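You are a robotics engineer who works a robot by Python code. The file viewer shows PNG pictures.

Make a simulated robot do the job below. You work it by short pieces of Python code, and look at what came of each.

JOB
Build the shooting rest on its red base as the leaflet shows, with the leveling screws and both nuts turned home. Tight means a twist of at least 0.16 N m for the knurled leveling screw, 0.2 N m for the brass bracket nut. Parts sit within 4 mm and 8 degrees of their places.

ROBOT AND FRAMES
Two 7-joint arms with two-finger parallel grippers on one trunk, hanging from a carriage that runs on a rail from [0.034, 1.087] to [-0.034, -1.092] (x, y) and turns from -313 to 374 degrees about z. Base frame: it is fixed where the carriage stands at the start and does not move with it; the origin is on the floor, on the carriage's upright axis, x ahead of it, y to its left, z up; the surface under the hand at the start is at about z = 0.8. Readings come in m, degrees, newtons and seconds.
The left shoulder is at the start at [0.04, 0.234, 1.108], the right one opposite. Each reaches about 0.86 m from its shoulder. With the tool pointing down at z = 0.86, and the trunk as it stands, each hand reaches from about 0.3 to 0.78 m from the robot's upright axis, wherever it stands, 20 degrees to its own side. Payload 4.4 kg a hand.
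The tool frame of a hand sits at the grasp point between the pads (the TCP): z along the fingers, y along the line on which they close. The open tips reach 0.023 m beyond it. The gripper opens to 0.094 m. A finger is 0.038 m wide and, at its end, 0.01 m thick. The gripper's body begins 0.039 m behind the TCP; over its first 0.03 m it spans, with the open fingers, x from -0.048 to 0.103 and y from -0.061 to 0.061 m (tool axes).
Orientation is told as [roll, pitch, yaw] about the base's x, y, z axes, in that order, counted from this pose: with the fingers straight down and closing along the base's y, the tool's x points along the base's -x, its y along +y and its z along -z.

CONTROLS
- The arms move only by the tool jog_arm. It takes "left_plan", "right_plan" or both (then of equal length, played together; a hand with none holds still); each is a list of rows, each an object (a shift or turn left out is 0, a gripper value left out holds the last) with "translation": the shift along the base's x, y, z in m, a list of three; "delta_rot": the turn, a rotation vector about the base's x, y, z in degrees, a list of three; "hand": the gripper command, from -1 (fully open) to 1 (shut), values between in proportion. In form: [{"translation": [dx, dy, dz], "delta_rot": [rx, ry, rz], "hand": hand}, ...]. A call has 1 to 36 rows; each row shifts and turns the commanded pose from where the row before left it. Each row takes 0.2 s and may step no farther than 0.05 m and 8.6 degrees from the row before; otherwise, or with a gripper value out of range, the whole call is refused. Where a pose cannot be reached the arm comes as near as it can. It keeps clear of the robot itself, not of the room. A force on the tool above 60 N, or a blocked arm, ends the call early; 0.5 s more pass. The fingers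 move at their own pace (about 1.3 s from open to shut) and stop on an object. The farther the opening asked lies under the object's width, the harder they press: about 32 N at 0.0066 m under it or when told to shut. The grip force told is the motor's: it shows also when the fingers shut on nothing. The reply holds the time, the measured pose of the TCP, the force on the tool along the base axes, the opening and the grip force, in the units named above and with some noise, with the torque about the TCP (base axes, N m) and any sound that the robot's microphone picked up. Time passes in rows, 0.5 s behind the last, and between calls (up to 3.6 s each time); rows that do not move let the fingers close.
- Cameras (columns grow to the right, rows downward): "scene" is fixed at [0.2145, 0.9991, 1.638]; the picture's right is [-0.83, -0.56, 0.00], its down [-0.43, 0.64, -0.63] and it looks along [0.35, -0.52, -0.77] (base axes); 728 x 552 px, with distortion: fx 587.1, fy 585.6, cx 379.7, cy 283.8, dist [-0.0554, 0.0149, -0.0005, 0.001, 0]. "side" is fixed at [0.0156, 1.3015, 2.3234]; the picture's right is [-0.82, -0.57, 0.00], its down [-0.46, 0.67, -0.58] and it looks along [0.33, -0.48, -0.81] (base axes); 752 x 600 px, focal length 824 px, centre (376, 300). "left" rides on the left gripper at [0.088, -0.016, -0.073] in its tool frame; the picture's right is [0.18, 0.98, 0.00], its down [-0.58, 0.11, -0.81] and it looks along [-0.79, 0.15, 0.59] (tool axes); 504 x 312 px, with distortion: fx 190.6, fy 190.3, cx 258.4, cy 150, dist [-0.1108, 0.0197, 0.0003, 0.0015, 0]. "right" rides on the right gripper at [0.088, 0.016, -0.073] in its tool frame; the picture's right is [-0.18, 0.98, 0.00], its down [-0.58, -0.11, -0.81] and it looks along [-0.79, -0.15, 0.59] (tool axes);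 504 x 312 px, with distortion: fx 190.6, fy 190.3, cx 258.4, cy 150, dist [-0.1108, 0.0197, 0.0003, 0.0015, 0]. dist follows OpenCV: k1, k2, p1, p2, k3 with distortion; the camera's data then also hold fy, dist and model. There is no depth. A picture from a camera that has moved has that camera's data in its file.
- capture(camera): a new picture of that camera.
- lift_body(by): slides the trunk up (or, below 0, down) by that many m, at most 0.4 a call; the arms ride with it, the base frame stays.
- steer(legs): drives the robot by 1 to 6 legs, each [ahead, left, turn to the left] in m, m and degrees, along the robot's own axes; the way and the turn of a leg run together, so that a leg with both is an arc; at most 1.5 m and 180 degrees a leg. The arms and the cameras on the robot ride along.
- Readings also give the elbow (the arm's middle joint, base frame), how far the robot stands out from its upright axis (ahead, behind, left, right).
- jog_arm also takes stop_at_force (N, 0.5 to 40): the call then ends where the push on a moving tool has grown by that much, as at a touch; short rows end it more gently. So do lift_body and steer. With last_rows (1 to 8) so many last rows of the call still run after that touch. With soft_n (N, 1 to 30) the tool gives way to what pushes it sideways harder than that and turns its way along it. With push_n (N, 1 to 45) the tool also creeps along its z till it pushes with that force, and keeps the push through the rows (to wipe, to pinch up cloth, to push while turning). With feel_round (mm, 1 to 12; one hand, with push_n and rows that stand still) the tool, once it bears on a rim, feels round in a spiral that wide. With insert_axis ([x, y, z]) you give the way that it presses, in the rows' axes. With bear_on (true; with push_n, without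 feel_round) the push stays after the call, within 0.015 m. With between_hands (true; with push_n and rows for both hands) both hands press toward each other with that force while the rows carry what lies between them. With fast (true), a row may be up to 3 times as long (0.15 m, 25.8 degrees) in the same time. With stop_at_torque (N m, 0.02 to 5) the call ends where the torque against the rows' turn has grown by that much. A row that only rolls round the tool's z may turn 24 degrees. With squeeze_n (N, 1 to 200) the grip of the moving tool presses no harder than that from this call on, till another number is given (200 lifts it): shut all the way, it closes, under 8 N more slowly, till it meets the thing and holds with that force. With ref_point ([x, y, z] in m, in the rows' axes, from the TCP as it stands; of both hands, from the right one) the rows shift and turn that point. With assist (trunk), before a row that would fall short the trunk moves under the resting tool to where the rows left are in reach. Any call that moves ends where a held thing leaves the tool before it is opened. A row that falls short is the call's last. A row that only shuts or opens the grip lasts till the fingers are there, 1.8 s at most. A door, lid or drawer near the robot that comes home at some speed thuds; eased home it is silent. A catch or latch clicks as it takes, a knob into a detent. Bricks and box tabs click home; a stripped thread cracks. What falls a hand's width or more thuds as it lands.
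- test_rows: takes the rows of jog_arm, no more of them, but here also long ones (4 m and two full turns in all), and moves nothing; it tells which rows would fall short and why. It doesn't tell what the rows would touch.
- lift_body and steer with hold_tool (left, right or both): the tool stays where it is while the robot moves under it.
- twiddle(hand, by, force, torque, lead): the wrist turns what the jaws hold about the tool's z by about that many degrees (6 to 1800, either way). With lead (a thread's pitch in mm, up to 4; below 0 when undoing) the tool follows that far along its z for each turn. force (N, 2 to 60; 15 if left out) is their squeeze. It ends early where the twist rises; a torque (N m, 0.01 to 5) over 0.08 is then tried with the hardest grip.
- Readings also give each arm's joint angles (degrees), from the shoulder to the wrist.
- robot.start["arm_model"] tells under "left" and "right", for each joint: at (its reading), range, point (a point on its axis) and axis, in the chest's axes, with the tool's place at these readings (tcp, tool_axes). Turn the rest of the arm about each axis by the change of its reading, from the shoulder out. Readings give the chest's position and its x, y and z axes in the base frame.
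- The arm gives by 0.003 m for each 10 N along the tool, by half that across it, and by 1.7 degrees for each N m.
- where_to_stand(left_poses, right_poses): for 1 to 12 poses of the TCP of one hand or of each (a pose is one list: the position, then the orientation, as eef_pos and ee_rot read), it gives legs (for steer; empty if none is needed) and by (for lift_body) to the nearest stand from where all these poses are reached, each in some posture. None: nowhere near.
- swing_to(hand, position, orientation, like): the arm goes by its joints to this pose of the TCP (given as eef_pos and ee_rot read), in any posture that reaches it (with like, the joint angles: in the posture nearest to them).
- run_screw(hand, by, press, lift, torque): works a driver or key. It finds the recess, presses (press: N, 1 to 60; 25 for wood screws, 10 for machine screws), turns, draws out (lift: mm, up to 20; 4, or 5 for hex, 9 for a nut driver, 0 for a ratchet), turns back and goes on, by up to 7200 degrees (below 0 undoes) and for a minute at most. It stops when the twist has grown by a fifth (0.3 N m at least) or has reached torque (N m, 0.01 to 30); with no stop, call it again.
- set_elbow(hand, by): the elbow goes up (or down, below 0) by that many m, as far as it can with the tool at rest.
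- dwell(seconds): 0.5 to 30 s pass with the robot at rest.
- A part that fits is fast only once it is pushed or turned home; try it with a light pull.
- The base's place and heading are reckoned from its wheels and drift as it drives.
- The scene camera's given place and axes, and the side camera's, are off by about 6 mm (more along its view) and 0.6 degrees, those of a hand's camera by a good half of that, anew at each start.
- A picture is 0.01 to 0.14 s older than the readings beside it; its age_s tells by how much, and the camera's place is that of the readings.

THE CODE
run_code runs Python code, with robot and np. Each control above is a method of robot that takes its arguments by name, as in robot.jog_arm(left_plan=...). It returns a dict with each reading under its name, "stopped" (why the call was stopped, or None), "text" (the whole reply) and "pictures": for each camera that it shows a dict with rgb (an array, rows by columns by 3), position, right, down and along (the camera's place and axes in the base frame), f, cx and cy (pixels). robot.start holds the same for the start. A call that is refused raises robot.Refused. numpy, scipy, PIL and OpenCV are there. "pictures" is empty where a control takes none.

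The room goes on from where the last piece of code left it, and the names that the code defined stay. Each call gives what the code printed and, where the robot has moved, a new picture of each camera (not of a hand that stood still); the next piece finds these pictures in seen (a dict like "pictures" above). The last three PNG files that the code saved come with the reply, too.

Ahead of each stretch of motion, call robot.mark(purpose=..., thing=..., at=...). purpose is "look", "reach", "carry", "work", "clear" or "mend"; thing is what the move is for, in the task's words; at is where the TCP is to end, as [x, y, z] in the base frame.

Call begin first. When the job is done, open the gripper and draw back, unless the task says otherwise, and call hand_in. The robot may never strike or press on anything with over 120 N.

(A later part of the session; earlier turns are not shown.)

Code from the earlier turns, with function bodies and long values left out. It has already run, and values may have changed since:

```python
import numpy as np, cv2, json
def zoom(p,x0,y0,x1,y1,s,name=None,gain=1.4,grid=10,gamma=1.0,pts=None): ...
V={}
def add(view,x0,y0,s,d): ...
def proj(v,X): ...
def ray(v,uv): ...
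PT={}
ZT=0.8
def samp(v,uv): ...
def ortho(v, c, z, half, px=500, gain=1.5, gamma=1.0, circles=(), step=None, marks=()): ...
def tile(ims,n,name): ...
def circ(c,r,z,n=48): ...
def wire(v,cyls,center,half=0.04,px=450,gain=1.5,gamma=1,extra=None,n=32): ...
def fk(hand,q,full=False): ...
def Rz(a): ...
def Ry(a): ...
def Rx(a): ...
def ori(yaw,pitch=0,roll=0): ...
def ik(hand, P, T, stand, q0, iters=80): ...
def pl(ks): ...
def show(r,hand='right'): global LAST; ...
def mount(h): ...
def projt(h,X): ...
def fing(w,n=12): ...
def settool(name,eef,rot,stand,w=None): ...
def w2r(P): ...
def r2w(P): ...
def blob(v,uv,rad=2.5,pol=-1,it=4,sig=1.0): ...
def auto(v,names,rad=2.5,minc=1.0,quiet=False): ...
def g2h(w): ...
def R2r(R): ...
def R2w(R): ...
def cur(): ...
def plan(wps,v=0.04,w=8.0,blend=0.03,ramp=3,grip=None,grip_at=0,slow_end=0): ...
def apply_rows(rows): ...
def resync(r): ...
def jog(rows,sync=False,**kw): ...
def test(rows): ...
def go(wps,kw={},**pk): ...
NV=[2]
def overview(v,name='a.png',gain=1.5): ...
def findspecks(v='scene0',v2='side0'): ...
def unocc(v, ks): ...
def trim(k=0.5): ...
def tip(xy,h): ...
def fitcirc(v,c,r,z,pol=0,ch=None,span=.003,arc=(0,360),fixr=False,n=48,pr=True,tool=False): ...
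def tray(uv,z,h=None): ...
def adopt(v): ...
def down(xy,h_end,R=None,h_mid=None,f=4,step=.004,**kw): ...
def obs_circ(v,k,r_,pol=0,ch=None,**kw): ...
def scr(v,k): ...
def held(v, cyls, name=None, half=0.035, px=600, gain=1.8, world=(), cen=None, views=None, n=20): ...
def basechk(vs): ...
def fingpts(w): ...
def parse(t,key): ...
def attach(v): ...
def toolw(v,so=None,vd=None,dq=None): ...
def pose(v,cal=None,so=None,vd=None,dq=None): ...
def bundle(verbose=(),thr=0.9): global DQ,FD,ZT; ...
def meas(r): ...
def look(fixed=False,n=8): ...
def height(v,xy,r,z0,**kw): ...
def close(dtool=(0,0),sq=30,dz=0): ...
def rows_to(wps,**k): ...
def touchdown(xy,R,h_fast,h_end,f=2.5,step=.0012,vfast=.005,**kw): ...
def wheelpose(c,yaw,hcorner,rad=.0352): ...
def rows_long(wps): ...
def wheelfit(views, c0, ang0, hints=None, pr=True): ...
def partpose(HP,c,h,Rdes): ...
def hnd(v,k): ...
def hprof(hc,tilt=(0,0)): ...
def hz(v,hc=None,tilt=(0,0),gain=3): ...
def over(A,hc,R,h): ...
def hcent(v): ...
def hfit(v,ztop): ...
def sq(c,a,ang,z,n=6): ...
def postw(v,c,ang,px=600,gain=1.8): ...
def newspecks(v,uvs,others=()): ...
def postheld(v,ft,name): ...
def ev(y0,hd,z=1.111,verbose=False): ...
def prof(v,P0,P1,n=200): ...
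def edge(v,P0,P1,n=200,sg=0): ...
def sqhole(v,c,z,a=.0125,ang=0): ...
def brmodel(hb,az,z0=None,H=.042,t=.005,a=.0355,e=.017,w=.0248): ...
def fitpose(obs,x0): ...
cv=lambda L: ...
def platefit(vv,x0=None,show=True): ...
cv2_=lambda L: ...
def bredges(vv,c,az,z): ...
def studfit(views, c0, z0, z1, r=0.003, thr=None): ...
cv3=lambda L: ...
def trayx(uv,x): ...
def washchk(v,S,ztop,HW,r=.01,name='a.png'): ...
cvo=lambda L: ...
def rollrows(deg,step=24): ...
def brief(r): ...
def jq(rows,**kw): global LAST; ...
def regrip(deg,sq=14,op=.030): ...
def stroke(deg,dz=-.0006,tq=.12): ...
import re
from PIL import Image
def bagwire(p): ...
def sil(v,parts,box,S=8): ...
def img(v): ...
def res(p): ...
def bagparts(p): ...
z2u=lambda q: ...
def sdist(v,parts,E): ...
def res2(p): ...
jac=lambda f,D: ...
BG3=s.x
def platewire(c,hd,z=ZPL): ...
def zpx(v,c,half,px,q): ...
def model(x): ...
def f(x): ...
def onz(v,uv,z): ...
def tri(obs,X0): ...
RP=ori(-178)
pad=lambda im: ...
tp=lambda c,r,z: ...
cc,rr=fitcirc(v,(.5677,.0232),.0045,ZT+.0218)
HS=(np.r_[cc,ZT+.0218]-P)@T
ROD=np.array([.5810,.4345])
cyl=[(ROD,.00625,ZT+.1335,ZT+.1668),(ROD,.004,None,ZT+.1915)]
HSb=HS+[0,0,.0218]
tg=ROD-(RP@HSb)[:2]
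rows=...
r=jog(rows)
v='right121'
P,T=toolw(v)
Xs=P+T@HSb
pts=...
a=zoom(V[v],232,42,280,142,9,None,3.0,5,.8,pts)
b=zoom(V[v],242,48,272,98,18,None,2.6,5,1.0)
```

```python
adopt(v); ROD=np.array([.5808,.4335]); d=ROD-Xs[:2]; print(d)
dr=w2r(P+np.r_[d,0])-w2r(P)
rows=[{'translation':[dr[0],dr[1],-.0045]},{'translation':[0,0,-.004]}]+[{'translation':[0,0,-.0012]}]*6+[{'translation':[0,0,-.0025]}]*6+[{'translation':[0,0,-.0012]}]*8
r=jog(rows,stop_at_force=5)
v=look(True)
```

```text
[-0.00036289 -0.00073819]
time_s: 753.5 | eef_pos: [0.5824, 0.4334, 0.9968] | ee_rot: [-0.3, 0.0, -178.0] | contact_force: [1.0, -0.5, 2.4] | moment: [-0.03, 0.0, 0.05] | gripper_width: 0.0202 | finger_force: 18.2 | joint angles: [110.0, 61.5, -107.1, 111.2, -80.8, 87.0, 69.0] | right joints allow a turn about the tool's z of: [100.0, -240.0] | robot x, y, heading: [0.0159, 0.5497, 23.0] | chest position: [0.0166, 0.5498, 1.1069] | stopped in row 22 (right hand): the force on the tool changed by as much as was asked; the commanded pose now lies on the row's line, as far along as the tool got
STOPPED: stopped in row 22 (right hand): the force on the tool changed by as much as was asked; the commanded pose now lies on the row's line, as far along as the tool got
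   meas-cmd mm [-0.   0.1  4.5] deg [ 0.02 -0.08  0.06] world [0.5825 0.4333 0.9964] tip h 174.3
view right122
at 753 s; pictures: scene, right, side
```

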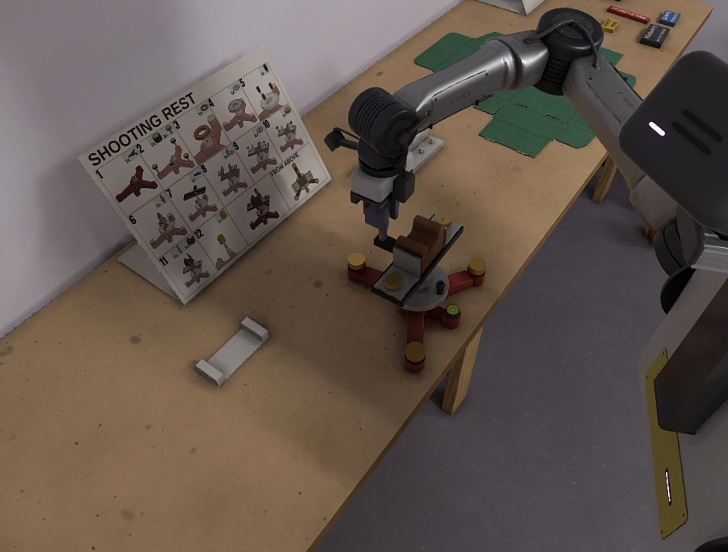

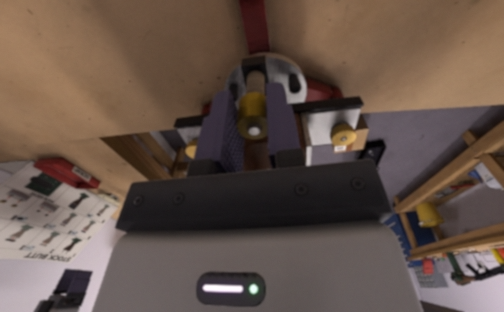

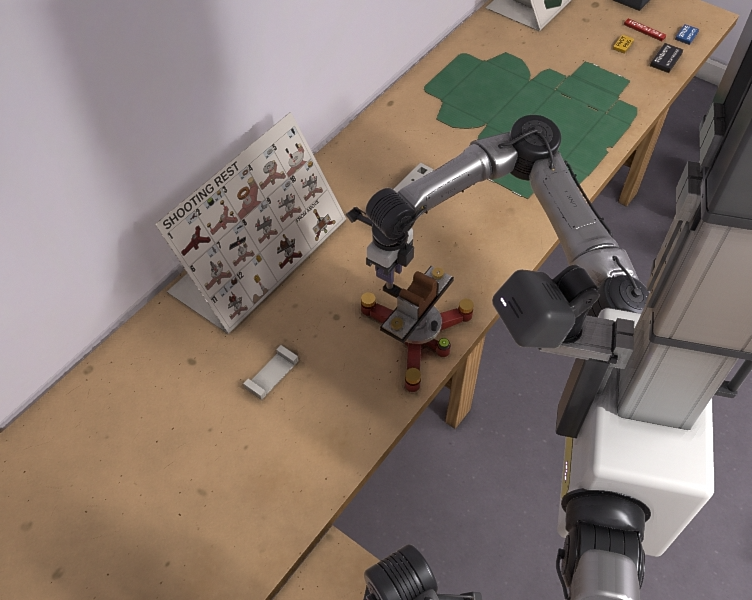

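```python
v='right122'
auto(v,['t10','t11','t12','t13','t8','t9','t51','t58','t61','t65','t66','t70','t34','t39'])
bundle([v]); P,T=toolw(v); Xs=P+T@HSb; print(P,Xs,(Xs[2]-ZT)*1e3)
a=zoom(V[v],170,48,370,170,5,None,3.0,10,.8); b=zoom(V['scene122'],368,205,470,300,7,None,2.4,10,.8)
Image.fromarray(np.hstack([pad(a),pad(b)])[:680]).save('x.png')
print(PT['headF'],PT['headL'],PT['headR'])
```

```text
right122 t10(3.2,0.3) t11(2.2,0.3) t12(3.0,0.4) t13(2.0,0.3) t8(4.4,0.2) t9(3.1,0.3) t51(1.1,1.5) t58(2.0,0.4) t65(1.4,0.4) t70(1.3,0.5) t34(1.6,0.5) t39(3.1,0.3)
  res right122 t51 [0.97 0.59]
ZT 0.7991 cost 582.1 camR [3.1 2.9 1.8] [-0.01  0.2   0.19] DQ [-0.02 -0.01 -0.04 -0.03  0.01 -0.05  0.05]
stand [ 0.  -0.5] 0.04 last view d right122 [-0.1  0.2 -0.5] [ 0.01  0.01 -0.07]
[0.5830312  0.43323165 0.99526895] [0.58124546 0.43354629 0.96553482] 166.42538133558094
[0.63562544 0.43536681 0.84733634] [0.44651814 0.5405749  0.8473356 ] [0.45007536 0.32397877 0.8473337 ]
at 753 s; pictures: x.png
```

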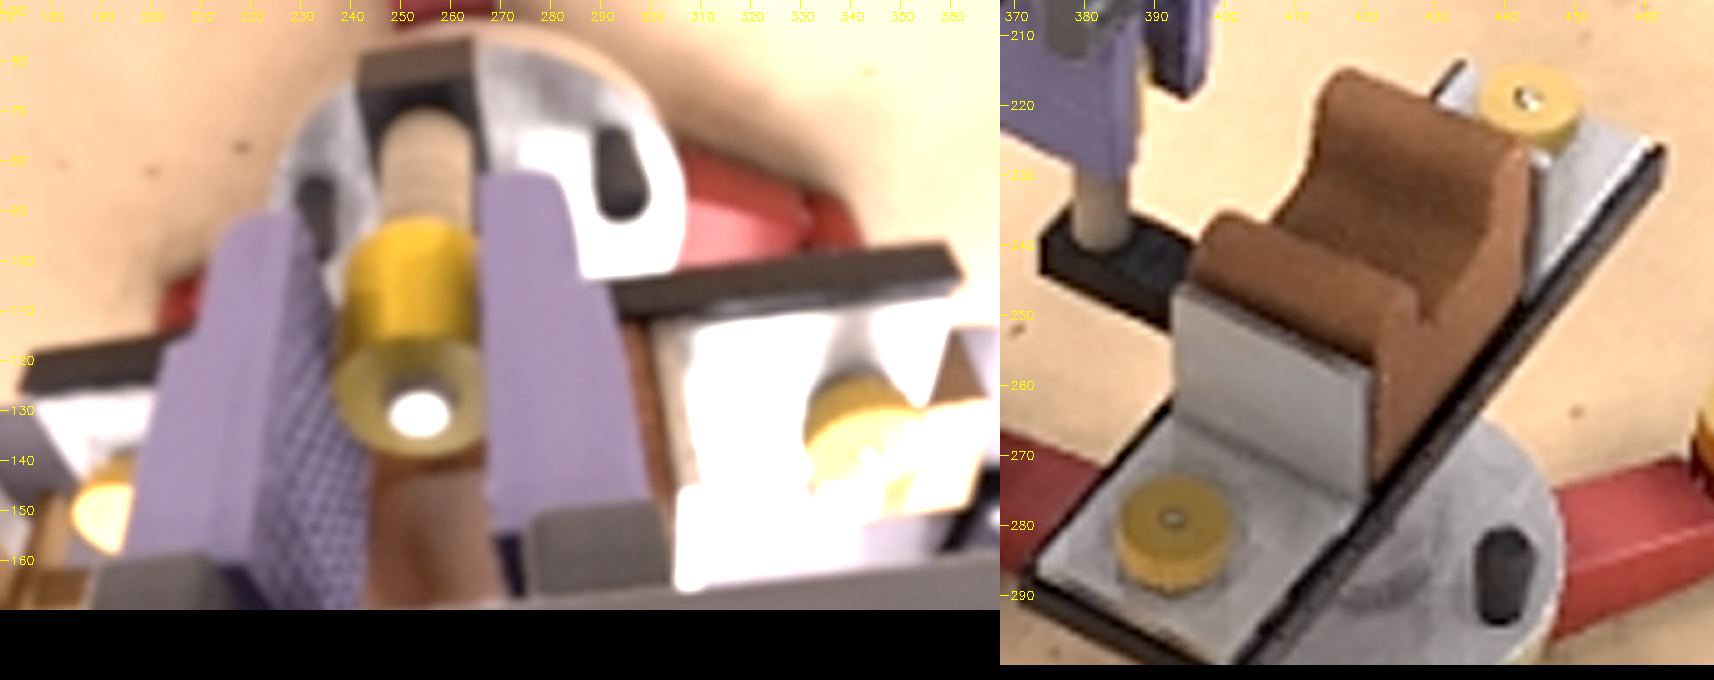

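```python
adopt(v); P,T=cur()
END=np.array([.52,.20])
robot.mark(purpose='clear',thing='yellow sleeve',at=list(w2r(tip(END,.29))))
r=jq([{'translation':[0,.0005,.0005],'hand':g2h(.034)}]+[{}]*2)
P,T=cur()
rows=plan([(tip(P[:2],.25),T),(tip(END,.29),ori(-178))],v=.042,blend=[.035],grip=.094,grip_at=.4,slow_end=1)
print(len(rows)); test(rows)
r=jog(rows)
v=look(True)
n=NV[0]
a=zoom(V['scene%d'%n],340,198,495,380,5,None,2.0,0,.85); b=zoom(V['side%d'%n],352,258,482,398,6.5,None,1.7,0,.85)
Image.fromarray(np.hstack([pad(a),pad(b)])).save('final.png')
```

```text
t 754.6 [0.5836 0.4345] h 173.3 F [0.1, -0.3, 0.2] M [0.0, 0.01, 0.01] w 0.0345 0.0 J7 69.1 el 1.166  
10
test: 10 right hand would fall short: row 9, 10 (row 9: joint 6 at its end (1 is at the shoulder); short by 0.014 m and 0.0 degrees; another posture of the arm reaches the last pose; with assist the robot looks for a place from which the rows are in reach)
time_s: 757.1 | eef_pos: [0.5249, 0.2239, 1.1078] | ee_rot: [0.0, 0.1, -177.9] | contact_force: [-0.5, -0.3, -0.5] | moment: [-0.02, -0.02, 0.0] | gripper_width: 0.0936 | finger_force: 0.1 | joint angles: [122.8, 89.4, -94.6, 114.6, -77.1, 115.2, 48.9] | right hand out of reach, approached as far as the arm can: row 9 (row 9: joint 6 at its end (1 is at the shoulder); short by 0.015 m and 0.0 degrees) | right joints allow a turn about the tool's z of: [120.0, -220.0] | robot x, y, heading: [0.0159, 0.5496, 23.0] | chest position: [0.0164, 0.5499, 1.1069]
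   meas-cmd mm [ 5.3 23.8 -4.6] deg [ 0.02 -0.06  0.08] world [0.5253 0.2238 1.1075] tip h 285.4
view right123
at 757 s; pictures: scene, right, side, final.png
```

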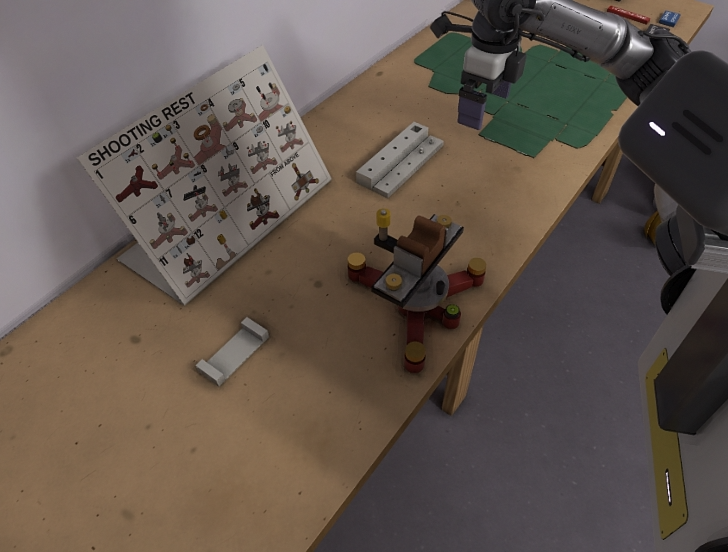

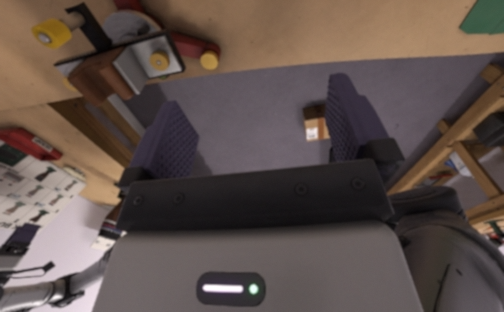

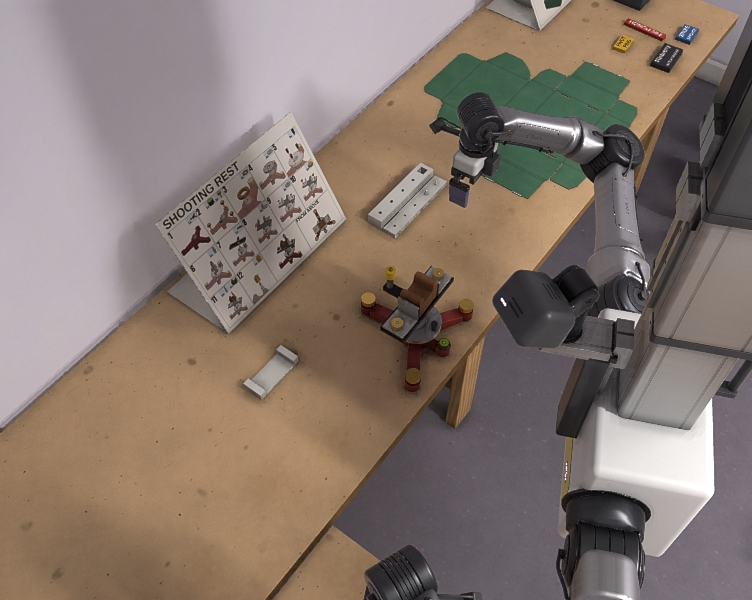

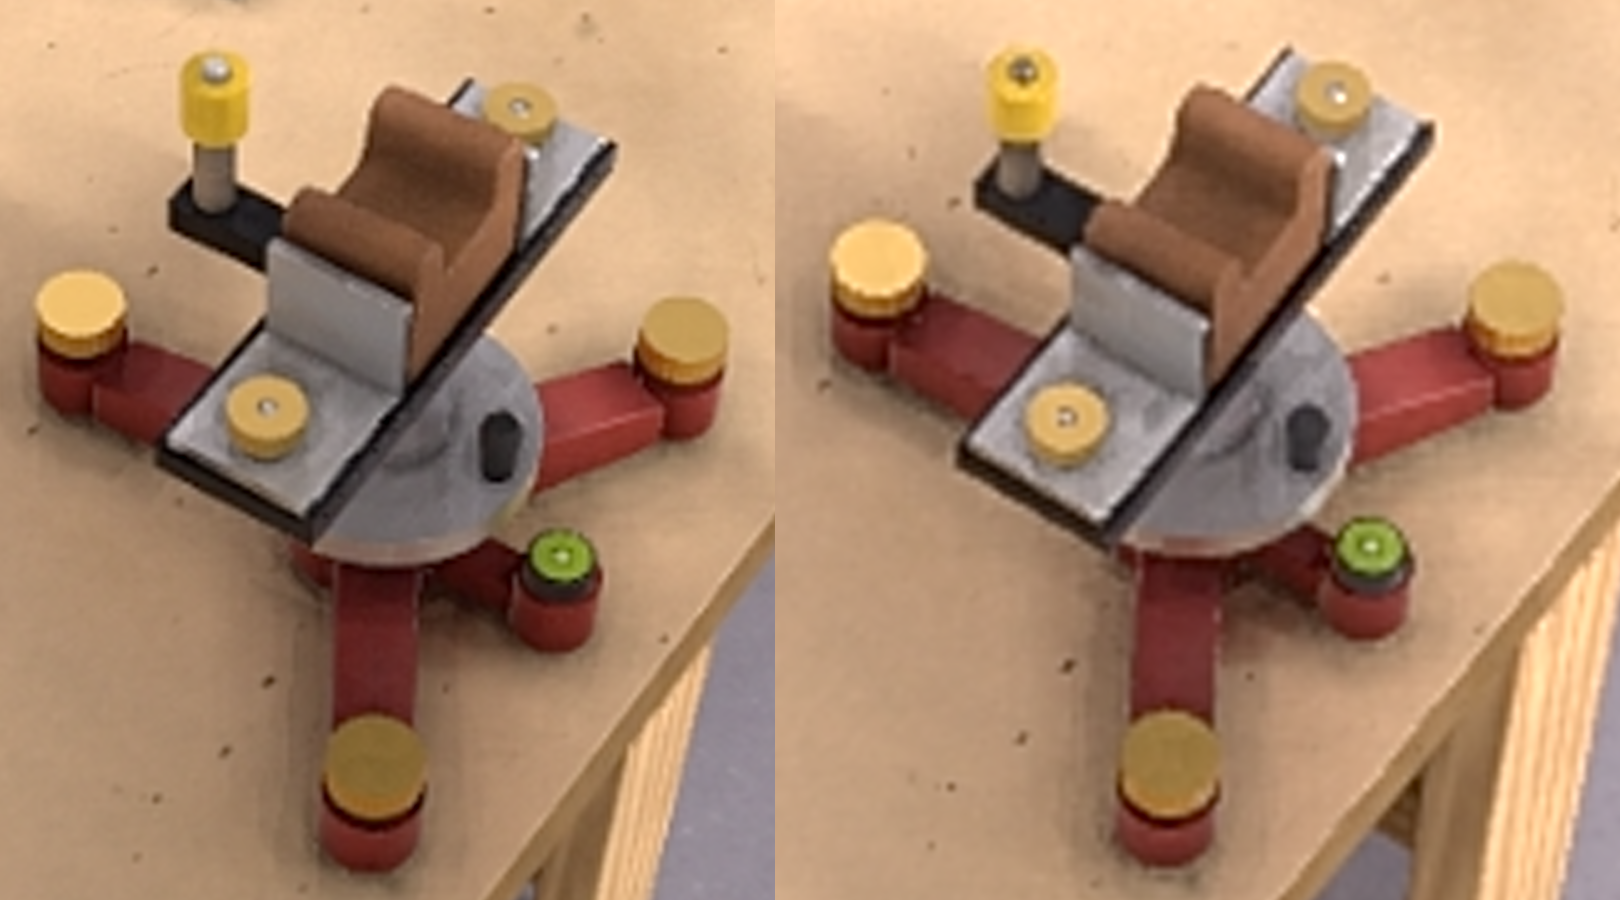

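```python
v='right123'
a=zoom(V[v],20,0,230,125,8,None,3.0,10,.8)
Image.fromarray(a).save('x.png')
s2u=lambda p:(340+p[0]/5-.5,198+p[1]/5-.5); d2u=lambda p:(352+(p[0]-775)/6.5-.5,258+p[1]/6.5-.5)
C0=np.array([.5107,.4333]); Z=Rz(.95)[:2,:2]
for nm,a_,b_,h,nom in(('L',(267,407),(1066,418),.1485,(0,.0784)),('R',(519,106),(1337,93),.1485,(0,-.0784)),('rod',(215,68),(1022,68),.1915,(.0695,0))):
    A_=onz('scene123',s2u(a_),ZT+h)[:2]; B_=onz('side123',d2u(b_),ZT+h)[:2]; N_=C0+Z@nom
    print(nm,A_.round(4),B_.round(4),'off mm',(((A_+B_)/2-N_)*1e3).round(1))
Bf=np.r_[C0,90.95,BG3[3:8],ZT+.1295]
b=wire('scene123',[],np.r_[C0,ZT+.155],.06,600,2.0,.85,bagwire(Bf)); c_=wire('right123',[],np.r_[C0,ZT+.155],.06,600,3.0,.8,bagwire(Bf))
tile([b,c_],2,'y.png')
s0=np.clip(np.asarray(robot.start['pictures']['side']['rgb']),0,255).astype(np.uint8); s1=np.clip(img('side123'),0,255).astype(np.uint8)
Image.fromarray(np.hstack([s0,s1])).save('z.png')
```

```text
L [0.5113 0.5097] [0.5115 0.5103] off mm [ 2.  -1.7]
R [0.5131 0.3531] [0.5116 0.3541] off mm [ 0.3 -1.3]
rod [0.5821 0.4327] [0.5824 0.4328] off mm [ 2.  -1.7]
at 757 s; pictures: x.png, y.png, z.png
```

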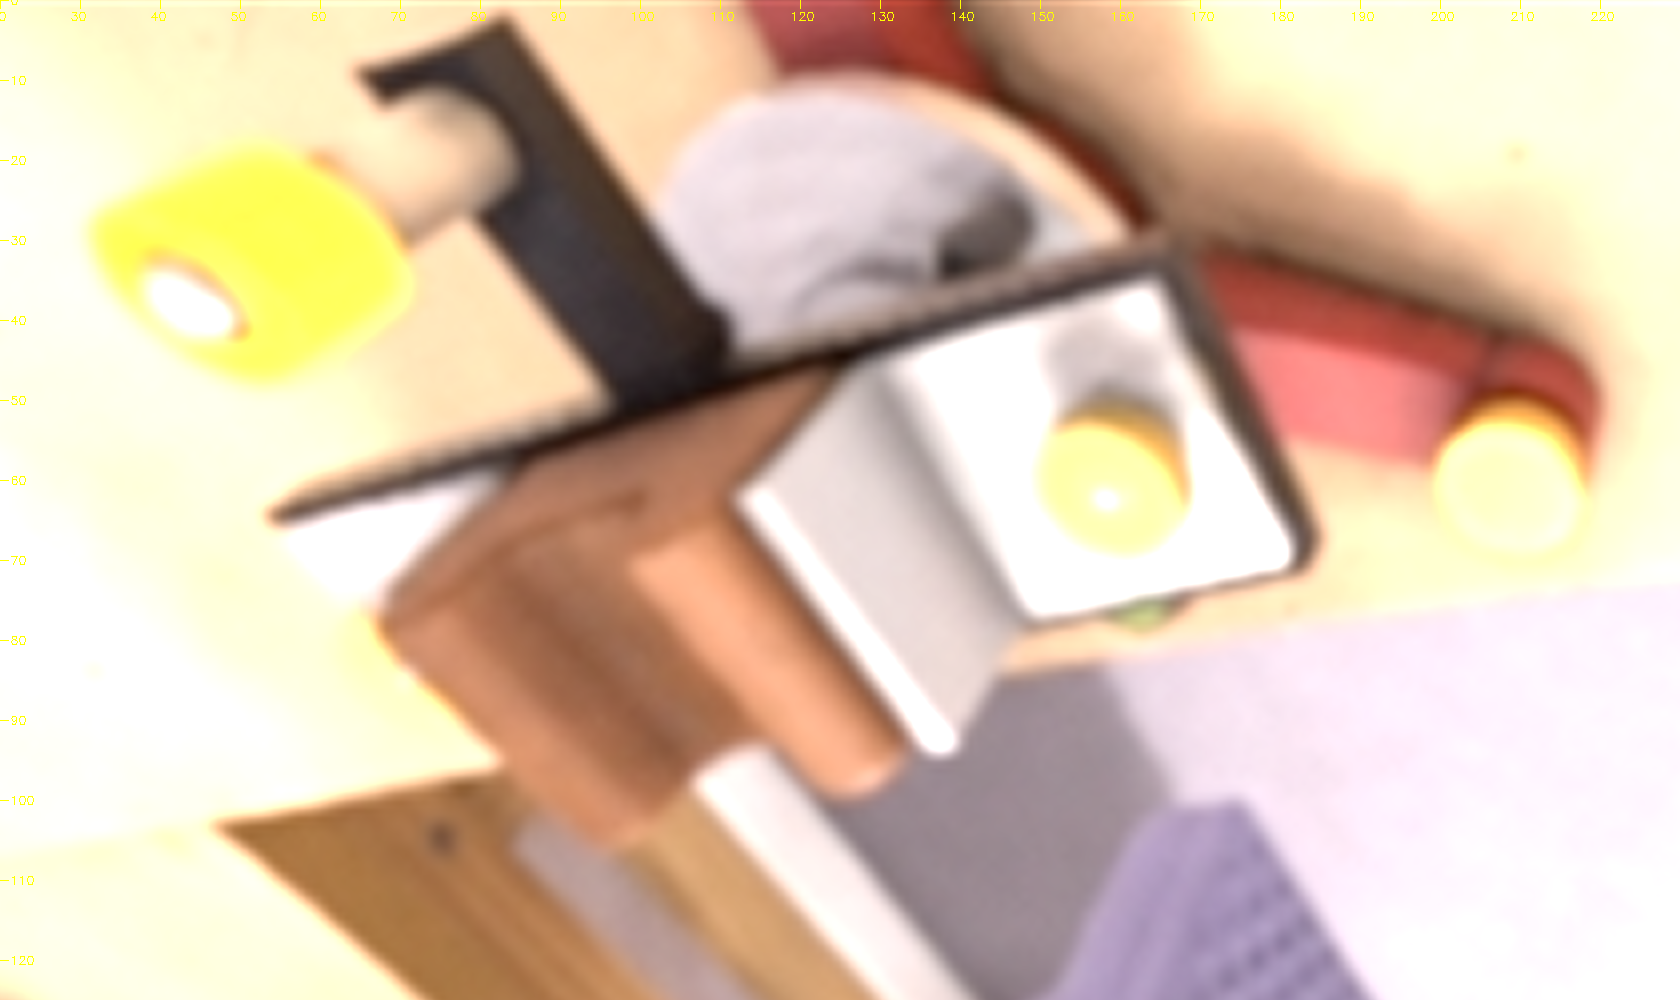

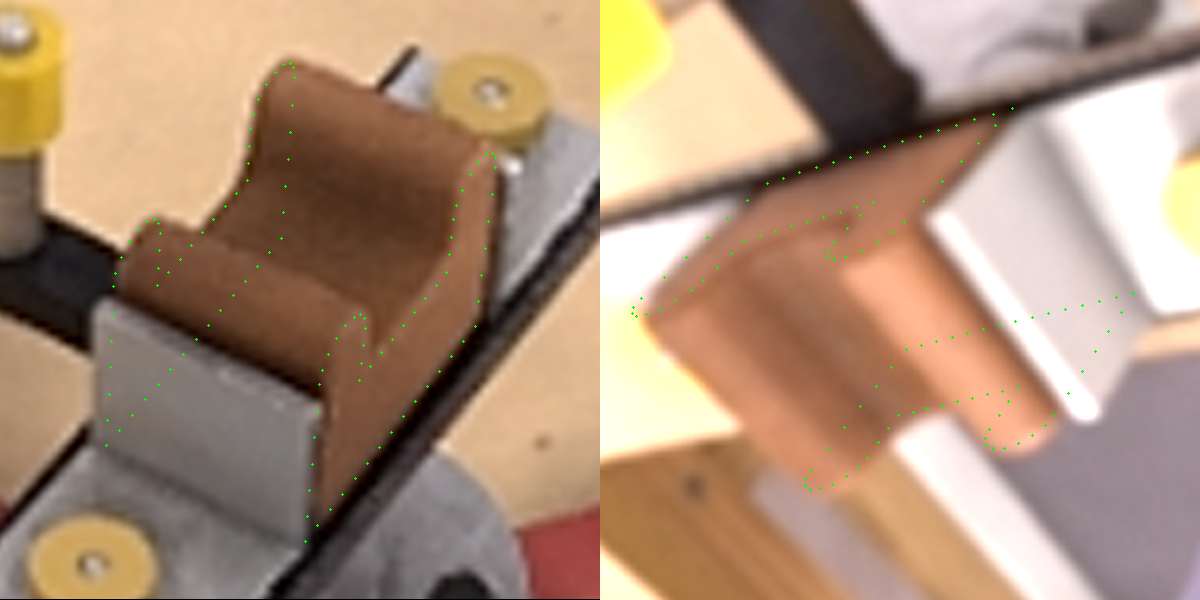

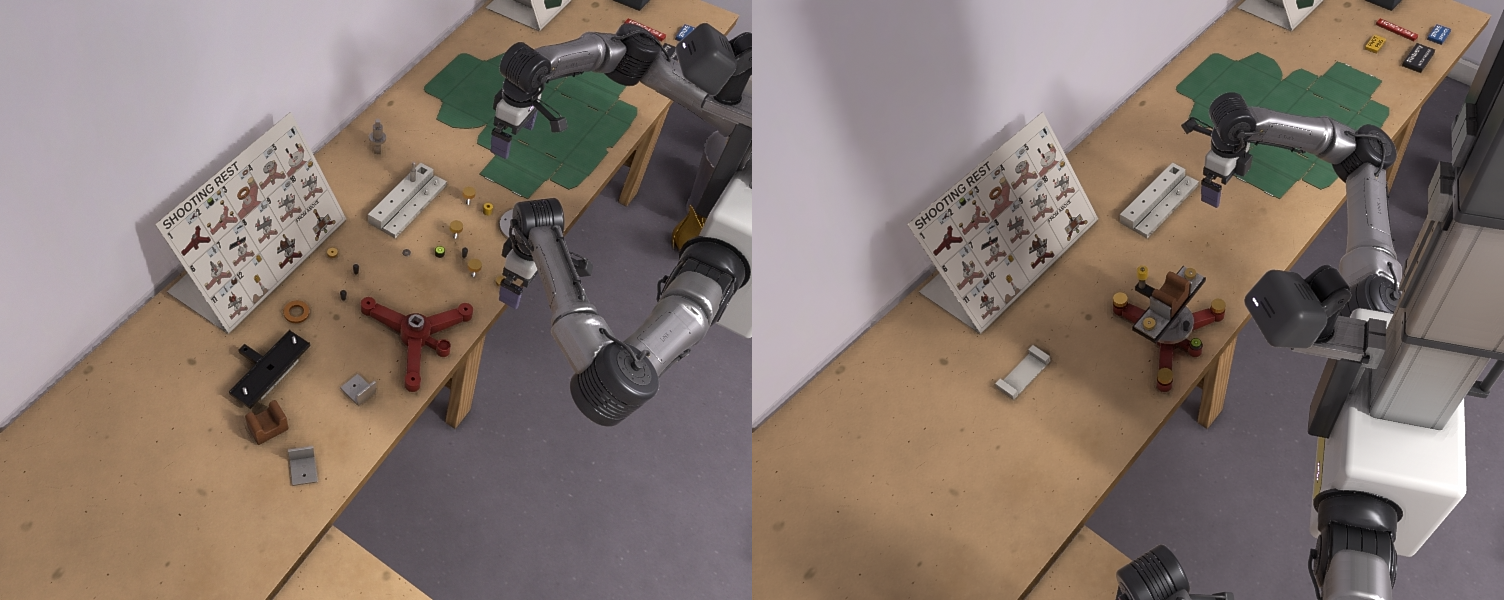

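Request:
hand_in()

```text
Handed in.
```

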